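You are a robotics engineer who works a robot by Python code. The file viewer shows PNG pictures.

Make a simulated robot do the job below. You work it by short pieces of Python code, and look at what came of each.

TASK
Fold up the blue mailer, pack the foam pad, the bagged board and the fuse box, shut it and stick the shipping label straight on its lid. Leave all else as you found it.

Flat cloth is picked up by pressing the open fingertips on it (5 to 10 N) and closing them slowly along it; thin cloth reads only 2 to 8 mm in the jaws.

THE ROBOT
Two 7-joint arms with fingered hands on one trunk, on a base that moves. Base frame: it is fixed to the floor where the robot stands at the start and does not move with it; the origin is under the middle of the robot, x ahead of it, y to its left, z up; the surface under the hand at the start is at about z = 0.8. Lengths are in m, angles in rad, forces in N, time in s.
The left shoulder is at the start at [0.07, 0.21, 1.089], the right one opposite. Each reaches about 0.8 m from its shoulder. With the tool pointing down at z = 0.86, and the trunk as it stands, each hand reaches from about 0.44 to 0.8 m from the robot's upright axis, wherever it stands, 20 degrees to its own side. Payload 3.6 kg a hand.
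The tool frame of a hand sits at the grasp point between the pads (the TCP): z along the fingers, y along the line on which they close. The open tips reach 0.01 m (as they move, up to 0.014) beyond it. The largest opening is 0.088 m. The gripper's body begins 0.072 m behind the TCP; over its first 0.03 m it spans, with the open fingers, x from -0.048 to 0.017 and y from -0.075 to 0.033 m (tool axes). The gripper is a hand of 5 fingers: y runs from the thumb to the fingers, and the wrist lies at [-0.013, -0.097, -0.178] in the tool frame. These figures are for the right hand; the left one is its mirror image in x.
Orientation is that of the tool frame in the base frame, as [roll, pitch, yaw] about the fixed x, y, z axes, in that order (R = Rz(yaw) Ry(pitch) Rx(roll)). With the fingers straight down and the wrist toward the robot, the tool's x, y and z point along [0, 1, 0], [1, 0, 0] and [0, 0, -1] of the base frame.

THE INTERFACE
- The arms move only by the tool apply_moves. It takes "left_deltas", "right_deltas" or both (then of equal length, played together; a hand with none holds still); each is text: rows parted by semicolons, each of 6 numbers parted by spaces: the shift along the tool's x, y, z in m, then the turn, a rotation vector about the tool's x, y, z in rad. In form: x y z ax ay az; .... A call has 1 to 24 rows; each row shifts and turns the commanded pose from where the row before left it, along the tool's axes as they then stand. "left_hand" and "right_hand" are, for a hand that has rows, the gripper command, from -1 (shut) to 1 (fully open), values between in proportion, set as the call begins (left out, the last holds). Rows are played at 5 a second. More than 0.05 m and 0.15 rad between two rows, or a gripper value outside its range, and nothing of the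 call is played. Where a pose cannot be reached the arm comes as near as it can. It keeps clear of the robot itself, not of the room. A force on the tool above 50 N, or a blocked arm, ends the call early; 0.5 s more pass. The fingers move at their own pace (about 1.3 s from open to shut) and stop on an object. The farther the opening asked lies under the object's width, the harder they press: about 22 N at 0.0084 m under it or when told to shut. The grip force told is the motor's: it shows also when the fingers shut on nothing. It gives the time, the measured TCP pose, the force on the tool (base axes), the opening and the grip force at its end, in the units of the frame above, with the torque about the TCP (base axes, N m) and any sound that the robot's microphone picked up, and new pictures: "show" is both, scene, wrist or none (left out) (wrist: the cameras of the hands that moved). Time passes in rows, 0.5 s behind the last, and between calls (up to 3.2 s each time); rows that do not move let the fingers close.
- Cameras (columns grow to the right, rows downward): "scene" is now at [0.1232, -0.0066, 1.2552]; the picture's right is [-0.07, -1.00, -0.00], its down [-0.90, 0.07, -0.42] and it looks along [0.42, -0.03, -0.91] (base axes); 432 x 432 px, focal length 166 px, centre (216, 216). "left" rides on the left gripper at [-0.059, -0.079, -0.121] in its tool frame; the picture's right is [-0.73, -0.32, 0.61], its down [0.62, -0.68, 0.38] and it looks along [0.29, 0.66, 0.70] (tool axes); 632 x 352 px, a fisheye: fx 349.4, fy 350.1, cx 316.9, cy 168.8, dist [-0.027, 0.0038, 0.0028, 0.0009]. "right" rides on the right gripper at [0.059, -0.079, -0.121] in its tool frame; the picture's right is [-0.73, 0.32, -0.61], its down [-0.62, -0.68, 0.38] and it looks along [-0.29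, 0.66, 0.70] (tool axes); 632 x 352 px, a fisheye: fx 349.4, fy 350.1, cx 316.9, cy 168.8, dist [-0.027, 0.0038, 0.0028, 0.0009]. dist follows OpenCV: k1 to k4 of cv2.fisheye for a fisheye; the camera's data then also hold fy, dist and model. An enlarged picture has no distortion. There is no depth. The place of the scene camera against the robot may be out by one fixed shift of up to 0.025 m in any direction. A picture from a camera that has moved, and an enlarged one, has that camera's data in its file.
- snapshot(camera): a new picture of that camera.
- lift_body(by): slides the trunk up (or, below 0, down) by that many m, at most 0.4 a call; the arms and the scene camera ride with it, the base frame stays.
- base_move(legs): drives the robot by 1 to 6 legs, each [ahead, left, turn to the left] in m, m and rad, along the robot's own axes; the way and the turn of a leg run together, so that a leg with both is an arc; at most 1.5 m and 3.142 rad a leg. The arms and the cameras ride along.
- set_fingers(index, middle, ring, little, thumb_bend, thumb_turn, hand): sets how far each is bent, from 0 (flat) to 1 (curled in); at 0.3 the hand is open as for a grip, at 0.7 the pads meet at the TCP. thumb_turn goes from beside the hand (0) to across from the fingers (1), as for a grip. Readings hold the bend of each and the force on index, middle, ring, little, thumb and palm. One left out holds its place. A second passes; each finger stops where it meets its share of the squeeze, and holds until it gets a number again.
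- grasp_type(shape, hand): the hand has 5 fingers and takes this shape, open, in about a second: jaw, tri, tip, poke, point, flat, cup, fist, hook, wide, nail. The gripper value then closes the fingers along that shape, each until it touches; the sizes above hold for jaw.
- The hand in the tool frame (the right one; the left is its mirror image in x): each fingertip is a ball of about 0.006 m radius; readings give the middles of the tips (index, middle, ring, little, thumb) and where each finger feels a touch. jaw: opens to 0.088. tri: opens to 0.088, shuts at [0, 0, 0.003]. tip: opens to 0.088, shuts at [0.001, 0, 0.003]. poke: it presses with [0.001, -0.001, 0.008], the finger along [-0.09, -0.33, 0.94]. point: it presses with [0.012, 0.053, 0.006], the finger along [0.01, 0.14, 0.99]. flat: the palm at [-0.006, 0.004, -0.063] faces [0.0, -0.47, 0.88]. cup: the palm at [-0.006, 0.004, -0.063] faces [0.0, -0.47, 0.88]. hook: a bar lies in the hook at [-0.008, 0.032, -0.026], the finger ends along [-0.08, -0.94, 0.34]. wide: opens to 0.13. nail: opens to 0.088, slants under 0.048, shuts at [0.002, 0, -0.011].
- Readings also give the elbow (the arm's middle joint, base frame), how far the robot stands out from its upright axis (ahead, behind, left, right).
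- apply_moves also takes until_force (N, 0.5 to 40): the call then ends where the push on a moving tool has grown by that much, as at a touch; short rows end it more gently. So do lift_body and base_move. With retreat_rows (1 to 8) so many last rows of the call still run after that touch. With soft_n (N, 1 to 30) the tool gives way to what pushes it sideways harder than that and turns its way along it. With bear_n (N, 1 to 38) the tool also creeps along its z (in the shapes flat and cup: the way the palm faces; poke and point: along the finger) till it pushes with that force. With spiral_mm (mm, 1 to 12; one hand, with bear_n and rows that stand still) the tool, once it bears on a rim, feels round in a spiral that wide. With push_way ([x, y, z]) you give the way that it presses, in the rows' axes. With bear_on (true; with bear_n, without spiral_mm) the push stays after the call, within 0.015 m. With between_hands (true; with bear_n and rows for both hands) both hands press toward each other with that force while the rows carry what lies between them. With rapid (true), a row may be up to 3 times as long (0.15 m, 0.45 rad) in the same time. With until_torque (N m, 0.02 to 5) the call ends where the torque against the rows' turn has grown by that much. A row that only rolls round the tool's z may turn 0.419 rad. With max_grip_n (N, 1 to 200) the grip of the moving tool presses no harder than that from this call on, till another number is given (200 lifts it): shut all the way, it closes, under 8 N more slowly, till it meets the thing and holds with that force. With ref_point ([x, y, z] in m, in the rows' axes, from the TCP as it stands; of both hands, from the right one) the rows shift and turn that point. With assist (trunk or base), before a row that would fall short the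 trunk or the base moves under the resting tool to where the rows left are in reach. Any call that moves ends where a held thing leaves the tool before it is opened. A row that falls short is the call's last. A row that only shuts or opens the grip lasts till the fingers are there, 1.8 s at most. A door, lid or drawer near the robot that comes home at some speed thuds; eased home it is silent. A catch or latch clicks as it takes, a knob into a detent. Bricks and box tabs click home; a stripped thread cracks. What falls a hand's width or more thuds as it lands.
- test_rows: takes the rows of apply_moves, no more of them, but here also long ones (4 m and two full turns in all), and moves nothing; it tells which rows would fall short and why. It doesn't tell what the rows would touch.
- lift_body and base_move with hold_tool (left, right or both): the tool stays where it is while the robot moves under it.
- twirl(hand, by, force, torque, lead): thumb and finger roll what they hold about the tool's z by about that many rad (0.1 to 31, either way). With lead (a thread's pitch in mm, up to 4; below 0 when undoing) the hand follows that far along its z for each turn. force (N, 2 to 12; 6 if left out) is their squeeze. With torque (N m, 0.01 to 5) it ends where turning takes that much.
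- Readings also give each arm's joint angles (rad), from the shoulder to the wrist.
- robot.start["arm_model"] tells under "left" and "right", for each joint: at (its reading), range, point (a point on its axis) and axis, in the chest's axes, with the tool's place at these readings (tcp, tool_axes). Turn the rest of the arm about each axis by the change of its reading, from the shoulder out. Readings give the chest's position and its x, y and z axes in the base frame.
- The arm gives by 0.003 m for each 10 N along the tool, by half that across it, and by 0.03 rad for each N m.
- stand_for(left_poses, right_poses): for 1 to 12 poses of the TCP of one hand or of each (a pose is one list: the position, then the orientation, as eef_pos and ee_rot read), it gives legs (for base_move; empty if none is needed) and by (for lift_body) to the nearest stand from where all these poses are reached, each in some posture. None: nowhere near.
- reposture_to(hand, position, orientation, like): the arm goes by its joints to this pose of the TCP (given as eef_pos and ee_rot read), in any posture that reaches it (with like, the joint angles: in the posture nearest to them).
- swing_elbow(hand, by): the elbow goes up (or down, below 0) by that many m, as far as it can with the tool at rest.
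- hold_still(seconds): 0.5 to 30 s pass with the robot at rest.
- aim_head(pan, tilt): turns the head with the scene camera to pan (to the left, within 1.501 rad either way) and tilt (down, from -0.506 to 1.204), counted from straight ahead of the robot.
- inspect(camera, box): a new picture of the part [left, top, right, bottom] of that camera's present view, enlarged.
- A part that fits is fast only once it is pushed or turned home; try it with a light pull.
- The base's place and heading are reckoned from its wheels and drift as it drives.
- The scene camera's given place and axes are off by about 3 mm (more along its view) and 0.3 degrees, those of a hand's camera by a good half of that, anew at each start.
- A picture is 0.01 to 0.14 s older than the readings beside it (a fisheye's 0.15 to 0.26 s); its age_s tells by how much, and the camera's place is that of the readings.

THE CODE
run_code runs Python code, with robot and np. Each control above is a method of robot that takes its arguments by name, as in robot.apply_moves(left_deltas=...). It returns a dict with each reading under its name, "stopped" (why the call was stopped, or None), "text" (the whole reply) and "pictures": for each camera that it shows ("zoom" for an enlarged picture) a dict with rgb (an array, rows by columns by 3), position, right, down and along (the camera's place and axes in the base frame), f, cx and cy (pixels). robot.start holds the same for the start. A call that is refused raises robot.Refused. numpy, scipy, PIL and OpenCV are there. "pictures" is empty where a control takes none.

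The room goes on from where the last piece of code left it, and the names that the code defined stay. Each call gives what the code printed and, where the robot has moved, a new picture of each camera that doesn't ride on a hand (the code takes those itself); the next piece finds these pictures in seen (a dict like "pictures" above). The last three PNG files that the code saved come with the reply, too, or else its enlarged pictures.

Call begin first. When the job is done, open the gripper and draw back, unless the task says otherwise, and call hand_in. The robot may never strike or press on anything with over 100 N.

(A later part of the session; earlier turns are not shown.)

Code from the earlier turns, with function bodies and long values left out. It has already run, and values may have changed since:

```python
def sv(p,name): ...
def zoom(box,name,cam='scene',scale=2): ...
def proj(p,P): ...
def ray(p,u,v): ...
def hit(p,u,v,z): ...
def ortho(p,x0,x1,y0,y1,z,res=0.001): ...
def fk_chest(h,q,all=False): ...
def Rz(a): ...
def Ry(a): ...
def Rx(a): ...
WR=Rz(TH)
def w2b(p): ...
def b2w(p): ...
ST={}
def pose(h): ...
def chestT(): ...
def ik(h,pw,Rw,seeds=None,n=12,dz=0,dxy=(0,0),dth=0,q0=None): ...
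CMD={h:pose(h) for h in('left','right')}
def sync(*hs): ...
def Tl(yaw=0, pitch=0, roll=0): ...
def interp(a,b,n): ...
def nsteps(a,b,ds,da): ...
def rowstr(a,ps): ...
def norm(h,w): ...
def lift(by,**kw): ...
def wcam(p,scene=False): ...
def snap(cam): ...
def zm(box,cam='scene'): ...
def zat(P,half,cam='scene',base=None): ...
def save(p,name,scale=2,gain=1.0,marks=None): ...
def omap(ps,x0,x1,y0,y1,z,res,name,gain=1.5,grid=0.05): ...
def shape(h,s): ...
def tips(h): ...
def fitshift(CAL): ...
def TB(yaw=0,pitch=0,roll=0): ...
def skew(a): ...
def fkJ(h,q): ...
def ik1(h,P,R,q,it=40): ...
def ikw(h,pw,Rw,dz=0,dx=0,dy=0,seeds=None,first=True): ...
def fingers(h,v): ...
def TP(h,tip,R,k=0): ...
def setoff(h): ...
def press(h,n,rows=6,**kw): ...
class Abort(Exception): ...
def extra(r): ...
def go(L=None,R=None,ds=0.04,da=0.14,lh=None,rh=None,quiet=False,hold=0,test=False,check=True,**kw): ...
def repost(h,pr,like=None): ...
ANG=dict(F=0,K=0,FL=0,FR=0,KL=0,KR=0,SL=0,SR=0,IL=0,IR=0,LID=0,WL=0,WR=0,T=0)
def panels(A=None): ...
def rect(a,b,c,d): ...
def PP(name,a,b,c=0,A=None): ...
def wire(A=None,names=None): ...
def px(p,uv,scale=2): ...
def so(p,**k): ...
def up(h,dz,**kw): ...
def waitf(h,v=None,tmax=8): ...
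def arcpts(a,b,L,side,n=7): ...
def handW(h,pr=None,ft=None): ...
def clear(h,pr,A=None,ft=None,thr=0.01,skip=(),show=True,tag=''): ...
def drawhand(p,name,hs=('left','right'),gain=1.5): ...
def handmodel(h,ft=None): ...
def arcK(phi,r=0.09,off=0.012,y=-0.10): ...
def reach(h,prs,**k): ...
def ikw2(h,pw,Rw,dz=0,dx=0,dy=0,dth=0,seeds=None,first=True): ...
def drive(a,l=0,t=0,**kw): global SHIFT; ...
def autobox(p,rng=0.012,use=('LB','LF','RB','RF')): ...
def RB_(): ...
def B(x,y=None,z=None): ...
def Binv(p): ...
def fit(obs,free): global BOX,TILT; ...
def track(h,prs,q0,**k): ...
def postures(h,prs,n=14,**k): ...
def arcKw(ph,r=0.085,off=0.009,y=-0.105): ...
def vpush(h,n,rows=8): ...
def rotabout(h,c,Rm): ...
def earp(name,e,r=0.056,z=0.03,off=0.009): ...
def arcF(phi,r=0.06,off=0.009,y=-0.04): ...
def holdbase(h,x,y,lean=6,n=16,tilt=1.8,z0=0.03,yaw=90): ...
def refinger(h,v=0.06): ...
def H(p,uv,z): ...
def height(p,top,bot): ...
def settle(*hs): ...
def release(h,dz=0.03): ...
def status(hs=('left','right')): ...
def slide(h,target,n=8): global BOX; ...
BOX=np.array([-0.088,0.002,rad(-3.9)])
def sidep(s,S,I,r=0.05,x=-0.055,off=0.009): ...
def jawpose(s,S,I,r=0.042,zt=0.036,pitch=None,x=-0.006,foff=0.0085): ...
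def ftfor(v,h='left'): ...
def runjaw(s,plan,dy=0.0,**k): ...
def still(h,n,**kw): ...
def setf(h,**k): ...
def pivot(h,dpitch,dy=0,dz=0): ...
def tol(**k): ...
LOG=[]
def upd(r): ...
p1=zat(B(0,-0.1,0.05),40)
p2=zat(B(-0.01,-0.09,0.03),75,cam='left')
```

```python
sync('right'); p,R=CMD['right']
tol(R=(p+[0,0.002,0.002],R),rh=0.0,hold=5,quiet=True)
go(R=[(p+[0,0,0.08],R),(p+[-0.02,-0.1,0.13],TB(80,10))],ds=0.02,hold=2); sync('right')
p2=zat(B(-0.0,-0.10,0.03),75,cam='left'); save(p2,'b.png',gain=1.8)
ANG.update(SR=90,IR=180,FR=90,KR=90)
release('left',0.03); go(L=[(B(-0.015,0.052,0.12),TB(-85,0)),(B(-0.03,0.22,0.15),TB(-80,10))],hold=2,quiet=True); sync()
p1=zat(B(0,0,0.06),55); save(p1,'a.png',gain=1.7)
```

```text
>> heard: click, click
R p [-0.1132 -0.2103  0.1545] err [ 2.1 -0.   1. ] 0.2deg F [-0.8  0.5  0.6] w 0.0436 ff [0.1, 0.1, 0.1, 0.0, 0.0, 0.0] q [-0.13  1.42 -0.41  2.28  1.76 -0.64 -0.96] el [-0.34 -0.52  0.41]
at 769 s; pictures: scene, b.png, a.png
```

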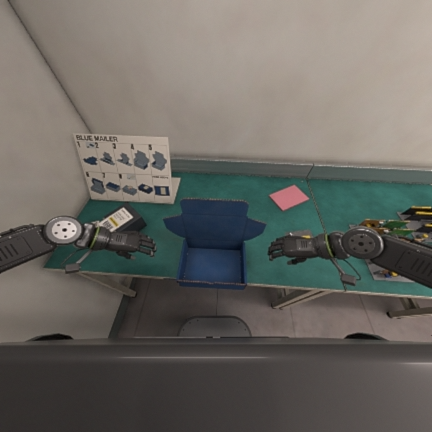

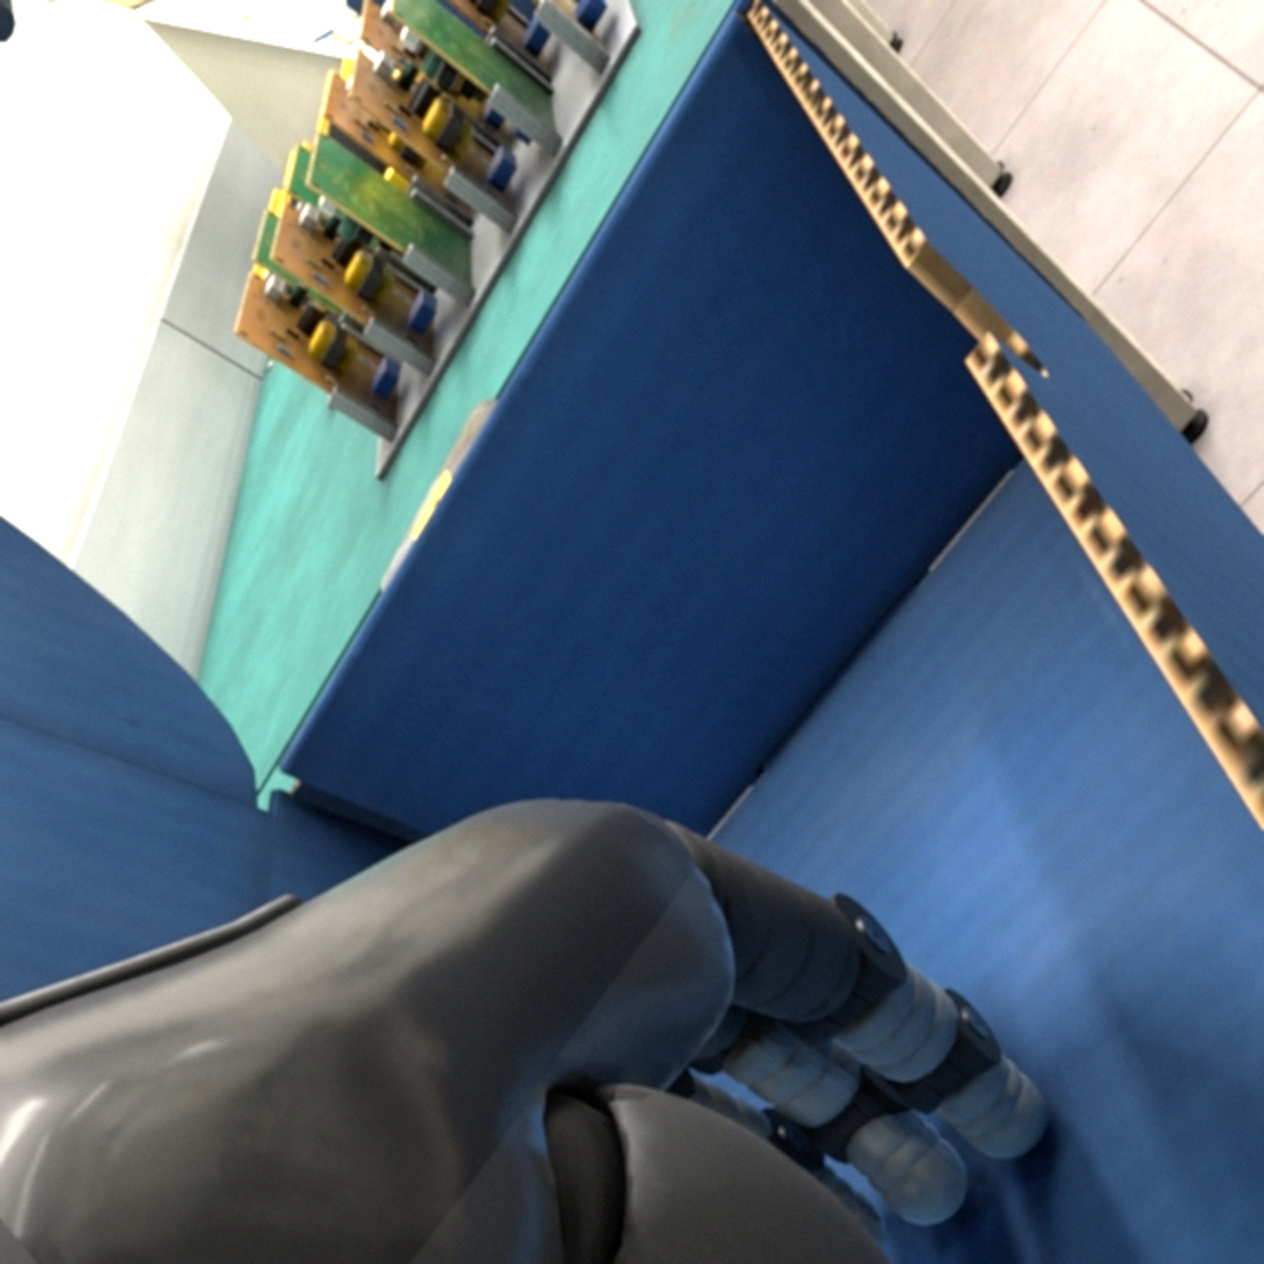

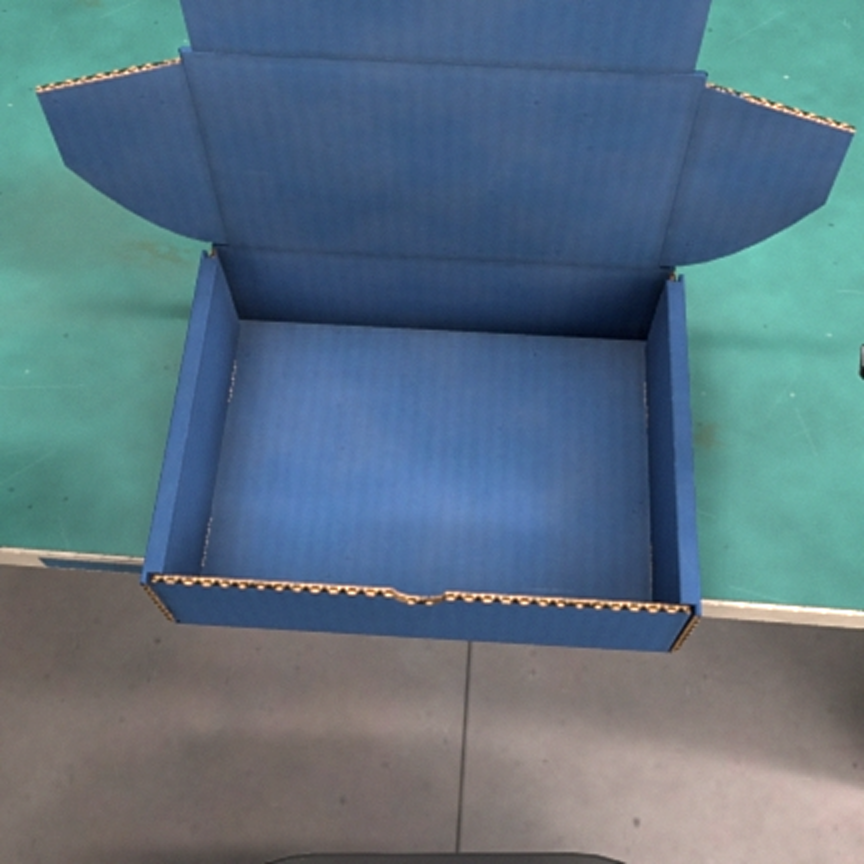

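```python
def boxfit(p,fl,fr,bl,br,extra_=[]):
    # front wall top corners, back floor corners (inside)
    fit([(p,fl,'F',0.075,0.113),(p,fr,'F',0.075,-0.113),(p,bl,'base',0.0758,0.108),(p,br,'base',0.0758,-0.108)]+extra_,['box'])
ANG['F']=90; boxfit(p1,(152,578),(692,609),(239,320),(645,340))
gl=(B(-0.006,0.112,0.05),TB(-90,0)); gr=(B(-0.006,-0.112,0.05),TB(90,0))
go(L=[(gl[0]+[0,0,0.07],gl[1]),gl],R=[(gr[0]+[0,0,0.07],gr[1]),gr],lh=-0.2,rh=-0.2,ds=0.025,hold=2,quiet=True)
go(L=gl,R=gr,lh=-1,rh=-1,hold=5,max_grip_n=8)
BOX=np.array([-0.03,0.0,0.0])
gl=(B(-0.006,0.112,0.052),TB(-90,0)); gr=(B(-0.006,-0.112,0.052),TB(90,0))
tol(L=gl,R=gr,ds=0.01,da=0.02,hold=2)
gl=(gl[0]-[0,0,0.002],gl[1]); gr=(gr[0]-[0,0,0.002],gr[1])
tol(L=gl,R=gr,hold=1,quiet=True); tol(L=gl,R=gr,lh=-0.2,rh=-0.2,hold=4,quiet=True)
go(L=[(gl[0]+[0,0,0.06],gl[1]),([-0.08,0.24,0.17],TB(-70,10))],R=[(gr[0]+[0,0,0.06],gr[1]),([-0.08,-0.24,0.17],TB(70,10))],ds=0.025,hold=2,quiet=True); sync()
b=snap('scene'); omap([b,zat([0.27,-0.38,0],30),zat([0.03,-0.38,0],30)],-0.08,0.42,-0.55,-0.22,0.012,0.0005,'b.png');
p1=zat(B(0,0,0.06),55); save(p1,'a.png',gain=1.7,marks=wire(names=['F','K','SL','SR','LID']))
```

```text
BOX [-0.0826 -0.0002] -3.2 TILT 0.0 [0. 0.] {} res mm [-0.1  0.7 -0.7 -0.2  0.9 -0.1  0.1 -0.4]
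L p [-0.0859  0.1129  0.0529] err [-3.5  0.9  2.9] 0.3deg F [-0.8 -1.6  0.8] w 0.0045 ff [3.3, 3.4, 1.1, 1.2, 7.8, 0.1] q [ 0.39  0.87 -0.97  1.98  1.28 -1.01 -0.87] el [-0.26  0.42  0.28]
R p [-0.0958 -0.111   0.0482] err [-1.   0.6 -1.8] 0.4deg F [-0.6  2.1  1. ] w 0.0077 ff [2.5, 4.0, 0.7, 1.1, 6.6, 0.0] q [ 0.22  0.81 -0.81  2.04  1.13 -1.05 -0.75] el [-0.29 -0.42  0.26]
L p [-0.0411  0.113   0.0527] err [-5.1  1.   0.7] 0.3deg F [-1.9 -2.5  1.5] w 0.0048 ff [3.1, 4.2, 0.8, 1.1, 8.2, 0.0] q [ 0.47  0.79 -0.95  1.85  1.32 -1.04 -0.88] el [-0.24  0.41  0.27]
R p [-0.0365 -0.1124  0.0526] err [-0.5 -0.4  0.6] 0.3deg F [-0.1  1.5 -0.7] w 0.008 ff [2.3, 4.1, 0.9, 0.8, 6.8, 0.0] q [ 0.38  0.72 -0.82  1.83  1.26 -1.14 -0.91] el [-0.25 -0.4   0.25]
at 784 s; pictures: scene, b.png, a.png
```

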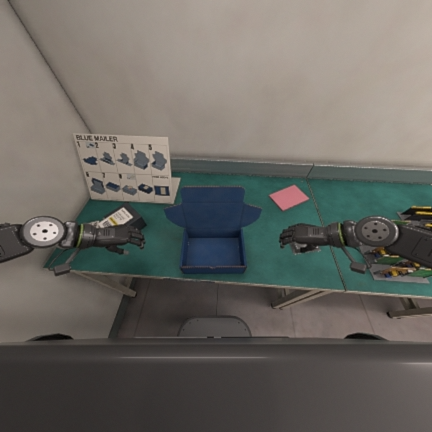

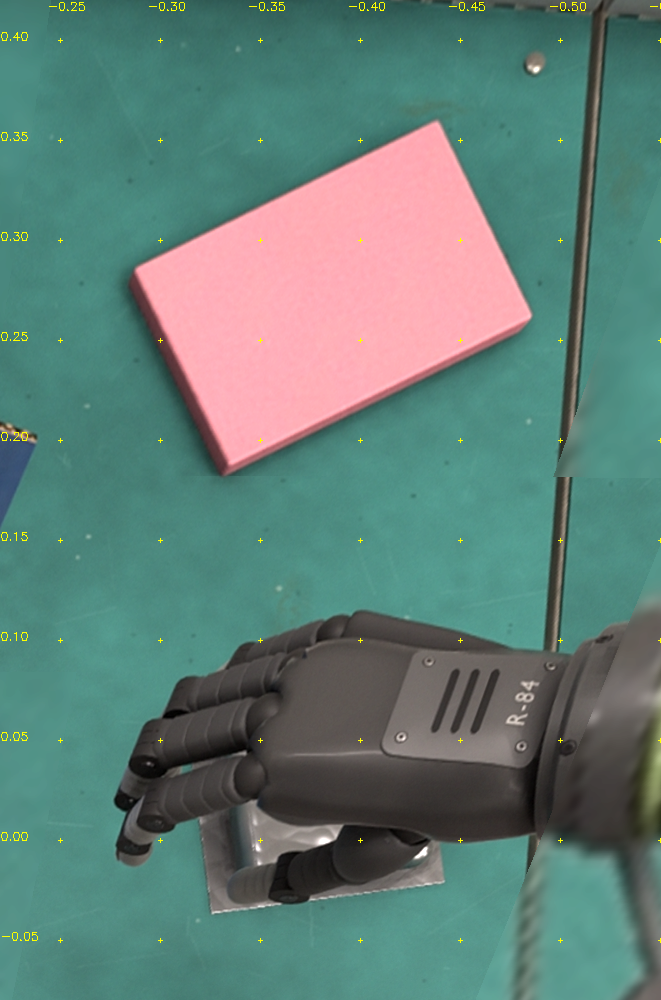

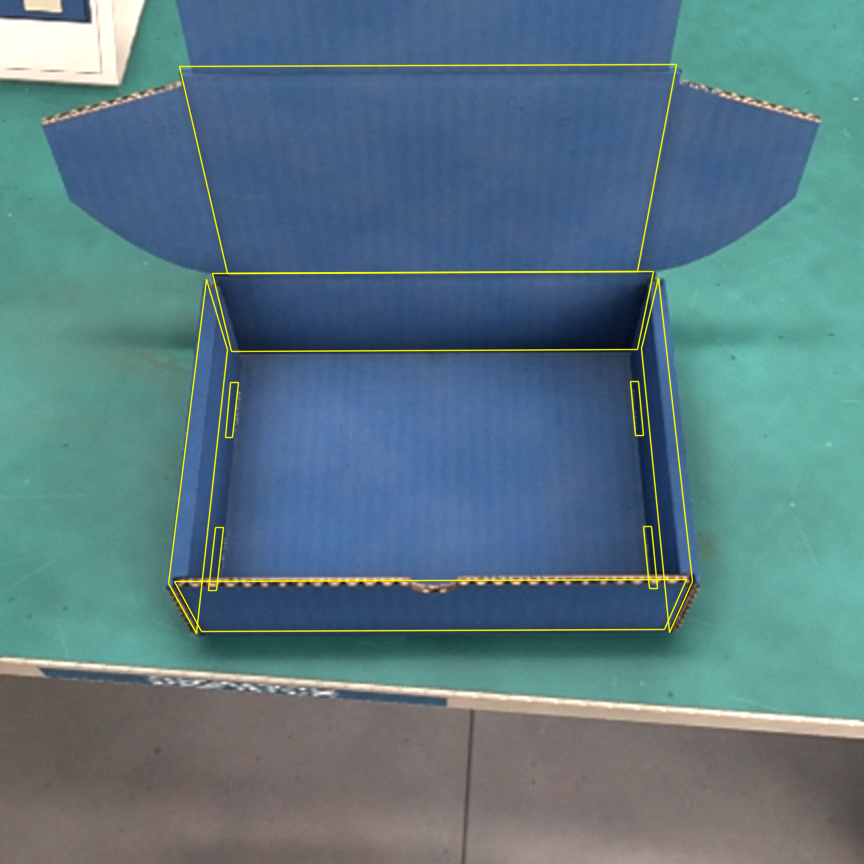

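```python
BOX=np.array([-0.0305,-0.001,0.0]); ANG['K']=87
FOAM=np.array([0.274,-0.387,0.0]); FY=25.3
prs=[(FOAM+[0,0,0.008],Tl(FY,0)),(FOAM+[0,0,0.13],Tl(FY,0)),([0.0,-0.3,0.16],Tl(10,0)),(B(0,0,0.15),Tl(0,0)),(B(0,0,0.012),Tl(0,0))]
prs=[(np.array(p),R) for p,R in prs]
for dx,dy,dz in[(0.05,-0.1,-0.1),(0.07,-0.1,-0.06),(0.03,-0.1,-0.14),(0.05,-0.15,-0.08)]: print(dx,dy,dz,reach('right',prs,dx=dx,dy=dy,dz=dz))
shape('right','wide'); still('right',4,right_hand=1); print(ST['right_grip_width'],ST['right_fingertips'])
for v in(0.8,0.6): still('right',4,right_hand=v); print(v,ST['right_grip_width'],ST['right_fingertips'])
still('right',4,right_hand=1);
```

```text
0.05 -0.1 -0.1 ##.##
0.07 -0.1 -0.06 ##.##
0.03 -0.1 -0.14 ##.##
0.05 -0.15 -0.08 ##.#.
0.1298 [[0.0047, 0.0698, -0.0128], [-0.0109, 0.0703, -0.0107], [-0.0238, 0.0712, -0.0145], [-0.0386, 0.0666, -0.0326], [-0.0006, -0.0712, -0.0123]]
0.8 0.1178 [[0.0056, 0.0644, -0.0071], [-0.0102, 0.0642, -0.0061], [-0.023, 0.0654, -0.0089], [-0.037, 0.0608, -0.0274], [0.0003, -0.0644, -0.007]]
0.6 0.1038 [[0.0049, 0.0569, -0.0024], [-0.0092, 0.0586, -0.0011], [-0.0234, 0.0584, -0.0047], [-0.0363, 0.0565, -0.0226], [-0.0006, -0.0578, -0.0032]]
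at 790 s; pictures: scene
```

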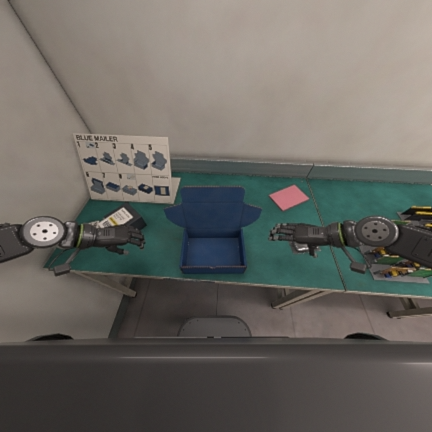

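```python
sync(); go(R=([0.08,-0.38,0.17],Tl(45,5)),L=([-0.06,0.26,0.17],TB(-70,10)),quiet=True)
drive(0.05,-0.1,hold_tool='both'); lift(-0.1,hold_tool='both'); status()
Rf=Tl(FY,0)
go(R=[(FOAM+[0,0,0.1],Rf),(FOAM+[0,0,0.035],Rf)],hold=3); sync('right')
c=snap('right'); T=tips('right'); 
fo=np.array([[0.286,-0.288,0.011],[0.360,-0.439,0.011],[0.262,-0.486,0.011],[0.187,-0.334,0.011],[0.286,-0.288,0.011]])
save(c,'a.png',gain=1.3,marks=[fo]+[np.r_[t[:2],0.006] for t in T])
p1=zat(FOAM,32); save(p1,'b.png',gain=1.4,marks=[fo]+list(T))
```

```text
robot [-0.3796 -0.105   0.    ] -0.006
L p [-0.0623  0.2586  0.1692] err [0. 0. 0.] 0.0deg F [0.5 1.  0.2] w 0.0338 ff [0.0, 0.0, 0.0, 0.0, 0.0, 0.0] q [ 0.37  2.06 -0.91  2.1   2.86 -0.81 -1.8 ] el [-0.34  0.39  0.5 ]
R p [ 0.0766 -0.3821  0.1708] err [0. 0. 0.] 0.0deg F [-0.2  0.5 -0.2] w 0.1294 ff [0.0, 0.0, 0.1, 0.1, 0.0, 0.0] q [ 0.41  1.3  -0.38  2.07  1.54 -1.01 -0.23] el [-0.25 -0.61  0.3 ]
R p [ 0.2763 -0.3872  0.0337] err [ 2.3 -0.2 -1.3] 0.2deg F [-0.  -0.4 -0.9] w 0.1294 ff [0.0, 0.0, 0.0, 0.0, 0.0, 0.0] q [ 0.85  0.6  -0.67  1.08  1.05 -1.   -0.31] el [-0.1  -0.47  0.21]
at 801 s; pictures: scene, a.png, b.png
```

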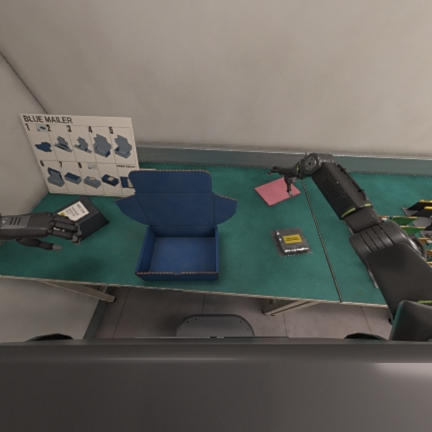

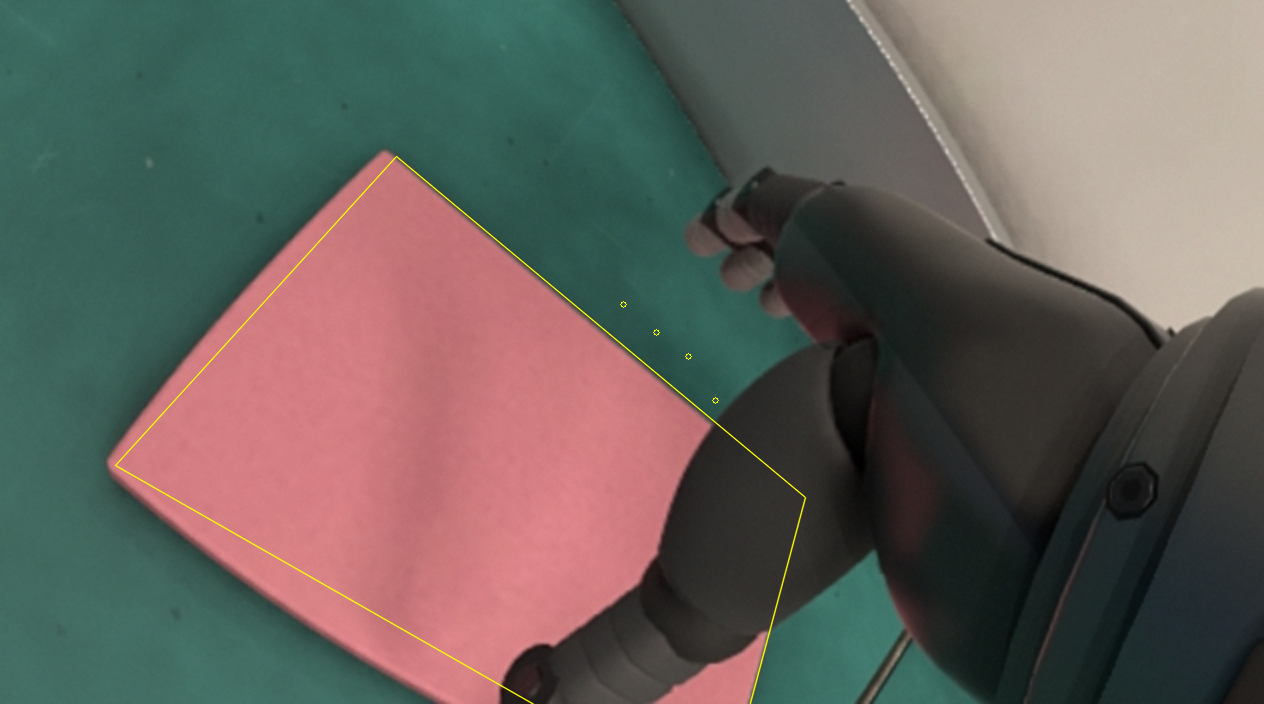

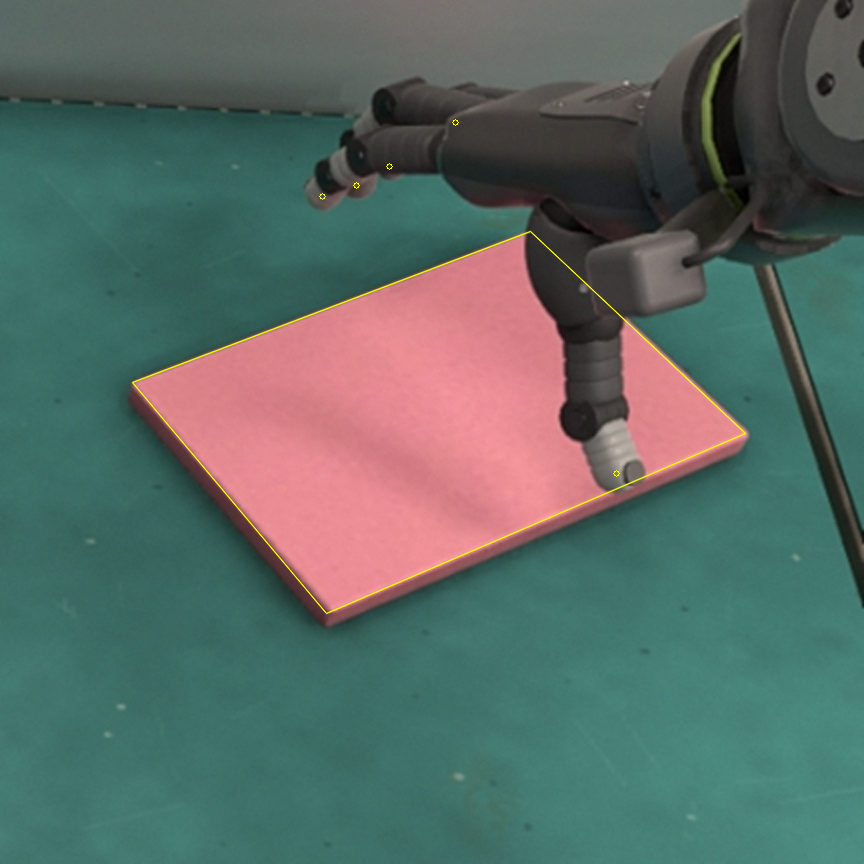

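```python
go(R=(FOAM+[0,0,0.012],Rf),ds=0.012,rh=0.9,hold=2)
go(R=(FOAM+[0,0,0.004],Rf),ds=0.004,hold=2); print(tips('right'))
still('right',10,right_hand=-1,max_grip_n=7); status(['right']); print(tips('right'))
tol(R=(FOAM+[0,0,0.05],Rf),ds=0.008,hold=2)
p1=zat(FOAM+[0,0,0.03],32); save(p1,'b.png',gain=1.4)
```

```text
R p [ 0.2746 -0.3852  0.0123] err [0.6 1.8 0.3] 0.2deg F [ 0.4  0.6 -0.4] w 0.1251 ff [0.0, 0.1, 0.0, 0.1, 0.1, 0.1] q [ 0.82  0.58 -0.67  1.05  1.04 -0.96 -0.33] el [-0.1  -0.47  0.21]
R p [ 0.2732 -0.3859  0.0041] err [-0.8  1.1  0.1] 0.2deg F [-0.6 -0.2  0.9] w 0.1243 ff [0.0, 0.0, 0.1, 0.0, 0.0, 0.1] q [ 0.81  0.58 -0.67  1.03  1.05 -0.94 -0.34] el [-0.1  -0.47  0.2 ]
[[ 0.3319 -0.3525  0.0141]
 [ 0.3393 -0.3651  0.0128]
 [ 0.3437 -0.3778  0.0163]
 [ 0.3453 -0.3948  0.0317]
 [ 0.2119 -0.415   0.0152]]
R p [ 0.2725 -0.3856  0.0055] err [-1.5  1.4  1.5] 0.4deg F [-2.5 -1.   5.6] w 0.1025 ff [3.1, 9.5, 4.2, 0.0, 14.7, 0.0] q [ 0.81  0.58 -0.67  1.03  1.05 -0.94 -0.35] el [-0.1  -0.47  0.21]
[[ 0.3233 -0.3557  0.009 ]
 [ 0.329  -0.3706  0.0063]
 [ 0.3352 -0.3811  0.009 ]
 [ 0.3309 -0.3975  0.0214]
 [ 0.2186 -0.4102  0.0092]]
R p [ 0.2722 -0.3861  0.0489] err [-1.8  0.9 -1.1] 0.0deg F [0.5 0.2 0. ] w 0.1011 ff [2.4, 6.3, 3.6, 0.0, 12.0, 0.0] q [ 0.84  0.63 -0.66  1.15  1.04 -1.04 -0.26] el [-0.1  -0.48  0.22]
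at 808 s; pictures: scene, b.png
```

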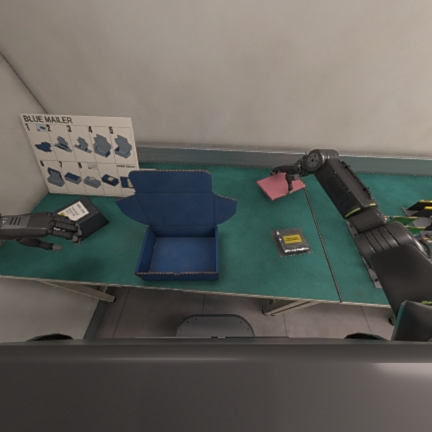

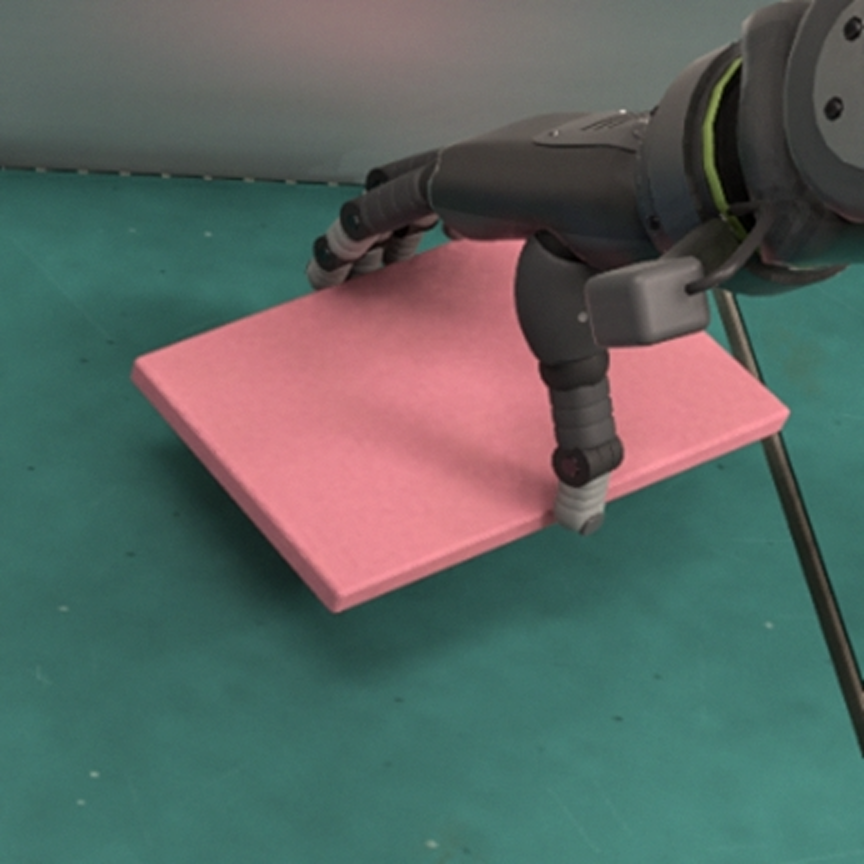

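```python
tol(R=(FOAM+[-0.03,0,0.1],Rf),ds=0.02,quiet=True)
lift(0.1); drive(-0.06,0.1); status()
R0=Tl(0,0)
way=[([0.0,-0.33,0.125],Tl(15,0)),([-0.04,-0.2,0.115],R0),([-0.036,0.0,0.115],R0)]
go(R=way,test=True)
```

```text
robot [-0.4409  0.0024  0.    ] -0.003
L p [-0.1235  0.3617  0.2701] err [0. 0. 0.] 0.0deg F [-0.1 -0.2  0.2] w 0.0338 ff [0.1, 0.0, 0.0, 0.0, 0.0, 0.1] q [ 0.37  2.07 -0.91  2.1   2.86 -0.82 -1.8 ] el [-0.4   0.49  0.6 ]
R p [ 0.1813 -0.2813  0.2005] err [0. 0. 0.] 0.0deg F [ 0.2  0.7 -0.6] w 0.1006 ff [2.4, 6.2, 3.5, 0.0, 10.8, 0.1] q [ 0.83  0.76 -0.66  1.41  1.06 -1.16 -0.11] el [-0.18 -0.41  0.33]
TEST every row is in reach
at 814 s; pictures: scene
```

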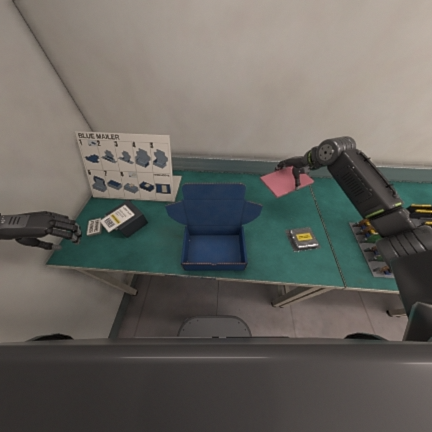

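```python
p0=zat(B(0,0,0.04),45); save(p0,'a.png',gain=1.7,marks=wire(names=['F','K','SL','SR']))
tol(R=way,ds=0.025,hold=3); sync('right')
p1=zat(B(0,0,0.08),52); save(p1,'b.png',gain=1.5)
c=snap('right'); save(c,'c.png',gain=1.4)
```

```text
>> stopped in row 5 (right hand): the held thing left the tool; the commanded pose is now the measured one
R p [ 0.1269 -0.2948  0.1782] err [ 162.9 -294.8   63.2] 22.4deg F [-0.2 -0.6  0.4] w 0.0849 ff [0.0, 0.0, 0.1, 0.0, 0.1, 0.0] q [ 0.63  0.91 -0.61  1.66  1.02 -1.09  0.05] el [-0.24 -0.44  0.32]
R p [-0.0366  0.0006  0.1141] err [-0.6  0.6 -0.9] 0.1deg F [-0.3  0.3 -0.4] w 0.0 ff [0.1, 0.0, 0.0, 0.0, 0.0, 0.0] q [ 1.47  0.26 -2.12  2.07  0.57 -1.41  2.11] el [-0.07 -0.27  0.43]
at 822 s; pictures: scene, a.png, b.png, c.png
```

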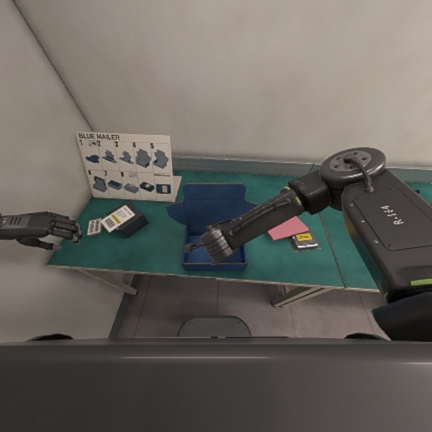

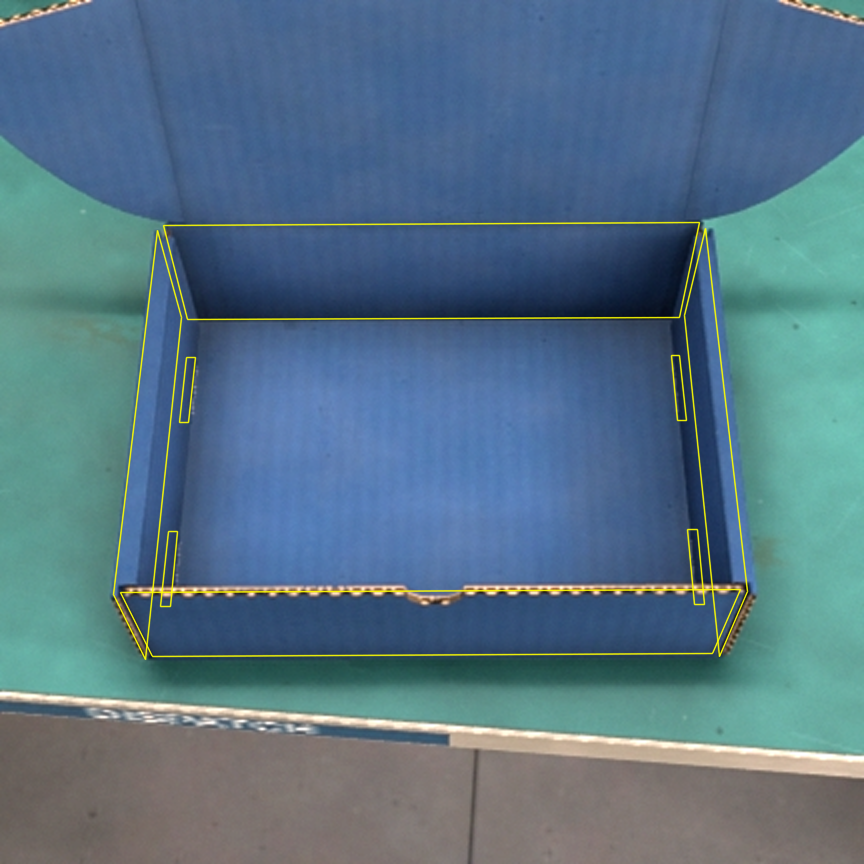

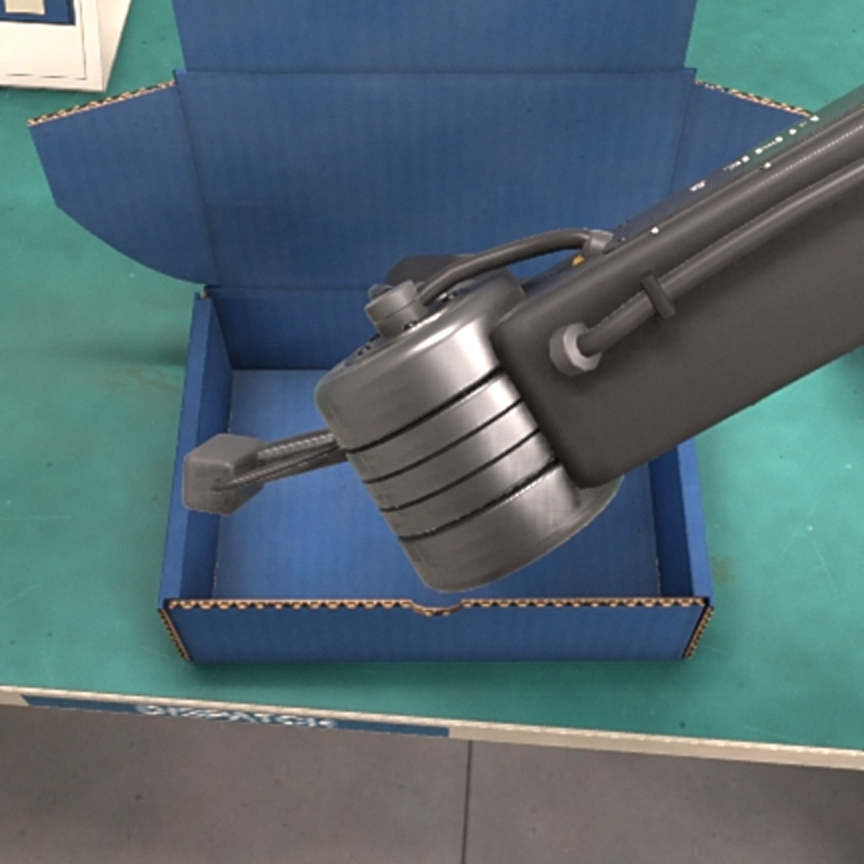

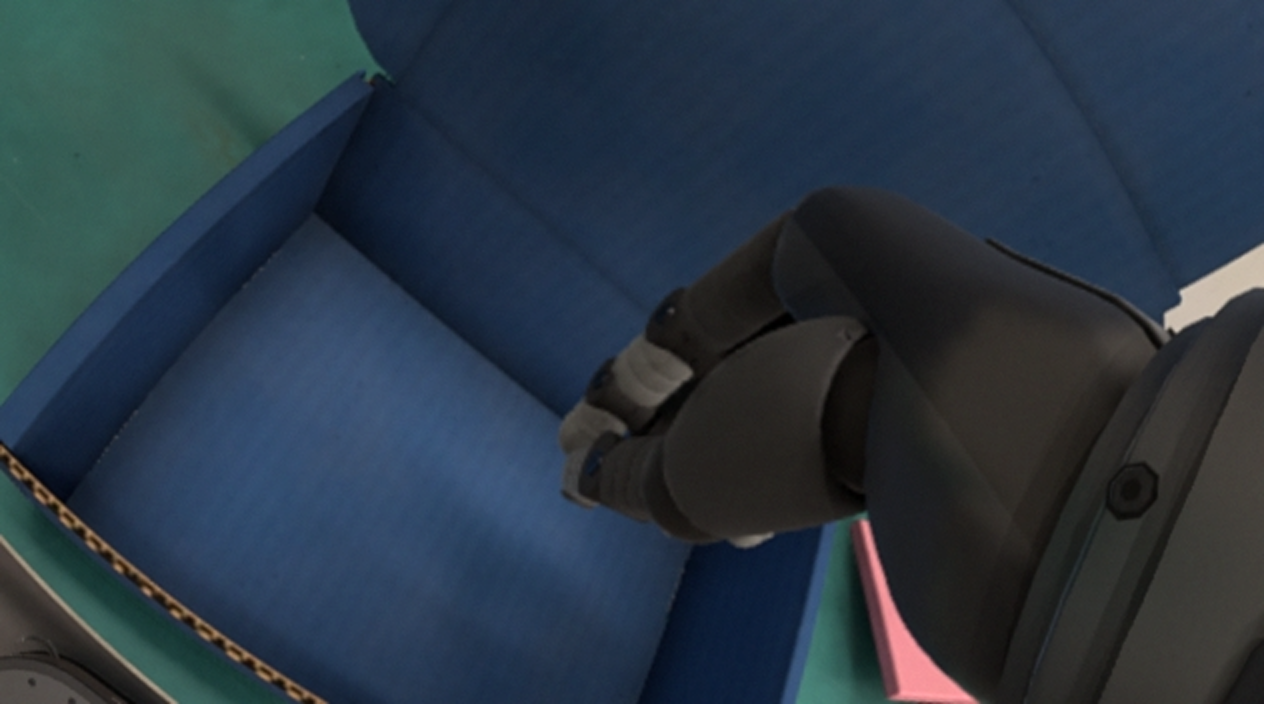

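```python
print([l for t in LOG[-4:] for l in t.split('\n') if 'heard' in l])
go(R=[([-0.12,-0.1,0.14],Tl(20,5)),([-0.14,-0.42,0.16],Tl(50,10))],hold=2); sync('right')
b=snap('scene'); pz=zat([0.08,-0.33,0],38); omap([b,pz],-0.1,0.25,-0.5,-0.15,0.012,0.0004,'a.png'); save(pz,'b.png',gain=1.4)
c=snap('right'); save(c,'c.png',gain=1.4)
```

```text
[]
TEST right hand would fall short: row 4, 5, 6, 7, 8, 9, 10, 11, 12, 13 (row 4: joint 4 at its end (1 is at the shoulder); short by 0.017 m and 0.035 rad; another posture of the arm reaches the last pose; with assist the robot looks for a place from which the rows are in reach)
Traceback (most recent call last):
  File "code118", line 3, in <module>
    go(R=[([-0.12,-0.1,0.14],Tl(20,5)),([-0.14,-0.42,0.16],Tl(50,10))],hold=2); sync('right')
    ~~^^^^^^^^^^^^^^^^^^^^^^^^^^^^^^^^^^^^^^^^^^^^^^^^^^^^^^^^^^^^^^^^^^^^^^^^
  File "code20", line 21, in go
    if 'short' in txt: print('TEST',txt); raise Abort('would fall short')
                                          ^^^^^^^^^^^^^^^^^^^^^^^^^^^^^^^
Abort: would fall short
at 822 s; pictures: scene
```

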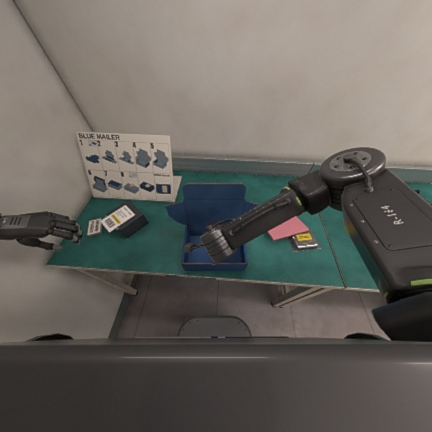

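```python
import inspect as _i
status()
p=snap('scene'); save(p,'s.png')
```

```text
L p [-0.1234  0.3633  0.2698] err [ 0.1  1.7 -0.3] 0.0deg F [ 0.1 -0.7  0.1] w 0.0338 ff [0.1, 0.0, 0.1, 0.0, 0.1, 0.0] q [ 0.37  2.06 -0.91  2.1   2.86 -0.81 -1.8 ] el [-0.4   0.49  0.6 ]
R p [-0.0366  0.0006  0.1141] err [0. 0. 0.] 0.0deg F [-0.3  0.3 -0.4] w 0.0 ff [0.1, 0.0, 0.0, 0.0, 0.0, 0.0] q [ 1.47  0.26 -2.12  2.07  0.57 -1.41  2.11] el [-0.07 -0.27  0.43]
at 822 s; pictures: s.png
```

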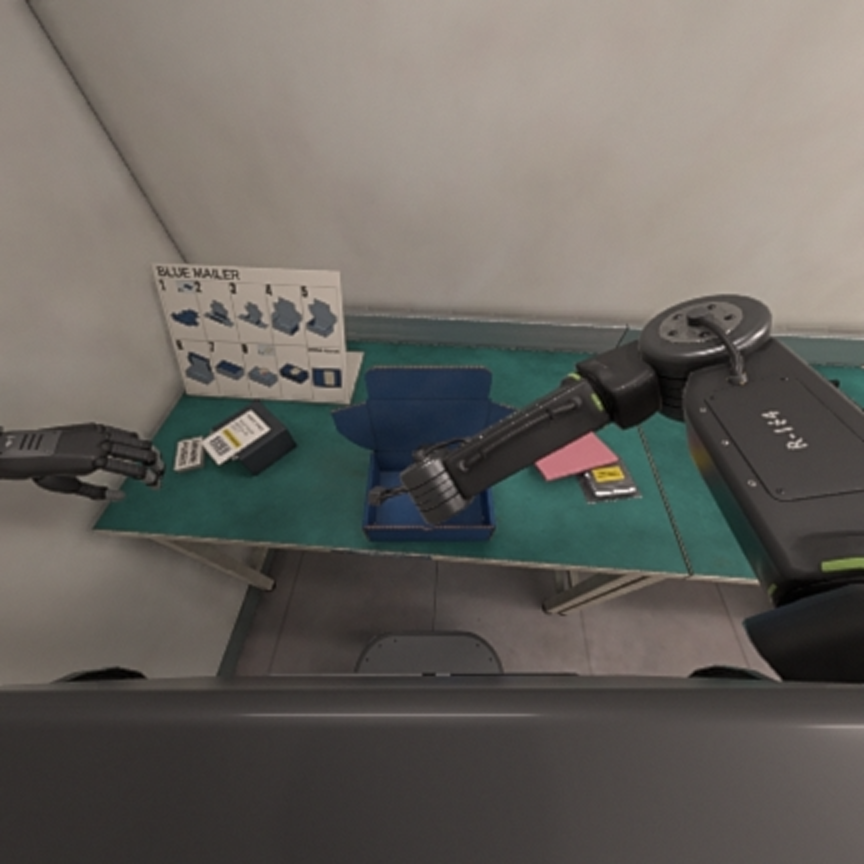

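```python
import dis
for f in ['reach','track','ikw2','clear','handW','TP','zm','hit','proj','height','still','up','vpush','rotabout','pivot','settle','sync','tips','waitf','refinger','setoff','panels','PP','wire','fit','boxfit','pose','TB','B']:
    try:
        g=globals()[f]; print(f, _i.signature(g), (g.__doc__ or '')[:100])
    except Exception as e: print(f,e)
print(Tl(0,0,0)); print(Tl(90,0,0)); print(Tl(0,30,0).round(2)); print(Tl(0,0,30).round(2))
print(ANG, BOX)
for pr in [((-0.04,-0.1,0.16),Tl(0,0)),((-0.04,-0.2,0.18),Tl(0,20)),((-0.0,-0.3,0.18),Tl(0,20)),((-0.04,-0.2,0.18),Tl(45,30))]:
    try:
        print(pr[0], reach('R',[(np.array(pr[0]),pr[1])]))
    except Exception as e: print(e)
```

```text
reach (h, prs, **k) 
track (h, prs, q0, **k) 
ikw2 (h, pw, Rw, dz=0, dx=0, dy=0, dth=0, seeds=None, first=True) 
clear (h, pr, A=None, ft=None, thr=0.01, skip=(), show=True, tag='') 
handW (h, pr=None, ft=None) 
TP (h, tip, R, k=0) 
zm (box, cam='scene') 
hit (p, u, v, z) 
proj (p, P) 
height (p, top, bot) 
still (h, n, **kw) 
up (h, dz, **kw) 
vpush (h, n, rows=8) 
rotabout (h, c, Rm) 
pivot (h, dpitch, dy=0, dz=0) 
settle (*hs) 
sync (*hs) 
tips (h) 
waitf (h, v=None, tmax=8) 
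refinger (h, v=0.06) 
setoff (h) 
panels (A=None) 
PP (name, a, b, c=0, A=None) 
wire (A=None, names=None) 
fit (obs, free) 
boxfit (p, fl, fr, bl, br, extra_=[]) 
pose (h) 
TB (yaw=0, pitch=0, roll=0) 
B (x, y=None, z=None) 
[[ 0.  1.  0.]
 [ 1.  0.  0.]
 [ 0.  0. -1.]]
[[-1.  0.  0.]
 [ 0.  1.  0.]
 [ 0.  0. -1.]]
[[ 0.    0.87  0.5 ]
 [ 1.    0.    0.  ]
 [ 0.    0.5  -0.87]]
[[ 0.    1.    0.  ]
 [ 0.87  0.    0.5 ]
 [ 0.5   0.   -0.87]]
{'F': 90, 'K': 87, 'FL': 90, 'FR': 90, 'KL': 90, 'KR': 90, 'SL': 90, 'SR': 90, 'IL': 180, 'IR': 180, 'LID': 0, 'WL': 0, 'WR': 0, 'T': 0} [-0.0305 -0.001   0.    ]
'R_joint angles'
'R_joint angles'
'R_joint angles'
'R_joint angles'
at 822 s; pictures: none, as the robot has not moved
```

```python
print(CMD.keys(), list(ST.keys()))
for pr in [((-0.04,-0.1,0.16),Tl(0,0)),((-0.04,-0.2,0.18),Tl(0,20)),((-0.0,-0.3,0.18),Tl(0,20)),((-0.04,-0.2,0.18),Tl(45,30))]:
    try:
        print(pr[0], reach('right',[(np.array(pr[0]),pr[1])]))
    except Exception as e: print(e)
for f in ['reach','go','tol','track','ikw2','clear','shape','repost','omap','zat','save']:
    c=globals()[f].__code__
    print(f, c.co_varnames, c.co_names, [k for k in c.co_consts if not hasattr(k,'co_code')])
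```

```text
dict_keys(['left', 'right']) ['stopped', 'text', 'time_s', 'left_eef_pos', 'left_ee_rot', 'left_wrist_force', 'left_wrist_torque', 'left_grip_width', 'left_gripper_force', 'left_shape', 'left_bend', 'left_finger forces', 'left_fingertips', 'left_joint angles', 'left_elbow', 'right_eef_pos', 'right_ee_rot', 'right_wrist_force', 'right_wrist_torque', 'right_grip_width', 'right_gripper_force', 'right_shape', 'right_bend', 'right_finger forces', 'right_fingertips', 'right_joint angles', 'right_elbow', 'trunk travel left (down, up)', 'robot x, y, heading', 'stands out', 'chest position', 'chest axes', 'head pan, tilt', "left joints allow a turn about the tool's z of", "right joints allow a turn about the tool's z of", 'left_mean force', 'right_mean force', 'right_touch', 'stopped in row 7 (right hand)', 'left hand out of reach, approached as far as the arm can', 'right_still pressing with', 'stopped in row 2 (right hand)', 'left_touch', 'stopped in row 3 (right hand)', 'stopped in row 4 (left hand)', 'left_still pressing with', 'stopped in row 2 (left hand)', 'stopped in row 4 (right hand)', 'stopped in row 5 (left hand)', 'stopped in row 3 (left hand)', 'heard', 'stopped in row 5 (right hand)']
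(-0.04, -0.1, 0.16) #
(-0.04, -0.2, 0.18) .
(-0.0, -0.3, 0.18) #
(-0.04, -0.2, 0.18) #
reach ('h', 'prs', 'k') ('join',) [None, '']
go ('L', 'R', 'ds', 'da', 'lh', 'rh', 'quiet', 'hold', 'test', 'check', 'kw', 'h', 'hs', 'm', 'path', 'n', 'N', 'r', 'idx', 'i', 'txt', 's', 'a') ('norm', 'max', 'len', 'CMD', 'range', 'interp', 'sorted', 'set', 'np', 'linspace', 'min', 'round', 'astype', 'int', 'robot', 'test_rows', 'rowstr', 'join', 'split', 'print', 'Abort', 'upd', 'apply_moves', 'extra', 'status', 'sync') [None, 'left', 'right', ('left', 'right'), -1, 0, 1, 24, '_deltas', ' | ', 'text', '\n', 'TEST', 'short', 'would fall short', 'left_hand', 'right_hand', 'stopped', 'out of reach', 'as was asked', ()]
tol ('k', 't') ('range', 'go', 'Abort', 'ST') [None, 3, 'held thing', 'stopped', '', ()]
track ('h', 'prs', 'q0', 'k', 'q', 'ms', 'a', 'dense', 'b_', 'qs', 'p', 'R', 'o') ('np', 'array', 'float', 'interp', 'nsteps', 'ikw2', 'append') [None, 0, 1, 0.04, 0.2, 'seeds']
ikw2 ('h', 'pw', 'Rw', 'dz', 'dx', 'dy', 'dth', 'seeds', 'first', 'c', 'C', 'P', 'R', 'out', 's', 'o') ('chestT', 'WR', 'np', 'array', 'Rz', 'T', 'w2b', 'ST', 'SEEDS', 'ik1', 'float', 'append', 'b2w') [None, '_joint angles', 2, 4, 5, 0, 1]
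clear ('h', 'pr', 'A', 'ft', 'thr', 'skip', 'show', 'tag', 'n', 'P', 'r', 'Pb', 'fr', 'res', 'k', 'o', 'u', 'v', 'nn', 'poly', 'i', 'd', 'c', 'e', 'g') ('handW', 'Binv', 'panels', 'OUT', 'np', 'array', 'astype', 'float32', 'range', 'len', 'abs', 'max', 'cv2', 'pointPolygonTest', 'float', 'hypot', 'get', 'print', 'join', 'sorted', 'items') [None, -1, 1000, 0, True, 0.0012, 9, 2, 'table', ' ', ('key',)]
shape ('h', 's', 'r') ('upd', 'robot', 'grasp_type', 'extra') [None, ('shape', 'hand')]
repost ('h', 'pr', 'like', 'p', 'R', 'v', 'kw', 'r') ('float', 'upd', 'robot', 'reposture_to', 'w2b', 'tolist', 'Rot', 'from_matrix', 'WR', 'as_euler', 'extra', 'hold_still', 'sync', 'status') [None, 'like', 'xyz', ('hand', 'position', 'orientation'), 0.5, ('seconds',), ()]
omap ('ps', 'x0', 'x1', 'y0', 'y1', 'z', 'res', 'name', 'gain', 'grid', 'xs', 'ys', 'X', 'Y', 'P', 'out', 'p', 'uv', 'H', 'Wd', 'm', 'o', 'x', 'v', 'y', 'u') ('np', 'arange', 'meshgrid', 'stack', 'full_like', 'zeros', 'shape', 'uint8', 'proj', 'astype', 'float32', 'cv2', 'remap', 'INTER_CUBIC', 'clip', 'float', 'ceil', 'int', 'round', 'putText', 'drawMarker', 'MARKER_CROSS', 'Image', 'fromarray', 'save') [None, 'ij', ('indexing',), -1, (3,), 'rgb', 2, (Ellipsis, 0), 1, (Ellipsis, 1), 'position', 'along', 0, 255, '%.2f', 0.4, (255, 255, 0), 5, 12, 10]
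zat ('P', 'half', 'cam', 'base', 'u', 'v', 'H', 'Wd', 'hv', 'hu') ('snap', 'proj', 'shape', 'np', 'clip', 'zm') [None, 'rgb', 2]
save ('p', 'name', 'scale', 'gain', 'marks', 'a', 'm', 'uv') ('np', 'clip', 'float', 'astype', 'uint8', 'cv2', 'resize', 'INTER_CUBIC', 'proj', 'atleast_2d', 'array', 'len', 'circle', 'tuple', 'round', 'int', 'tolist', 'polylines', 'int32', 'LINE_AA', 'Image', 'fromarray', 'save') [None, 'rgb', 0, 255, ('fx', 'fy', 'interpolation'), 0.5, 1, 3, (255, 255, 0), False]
at 822 s; pictures: none, as the robot has not moved
```

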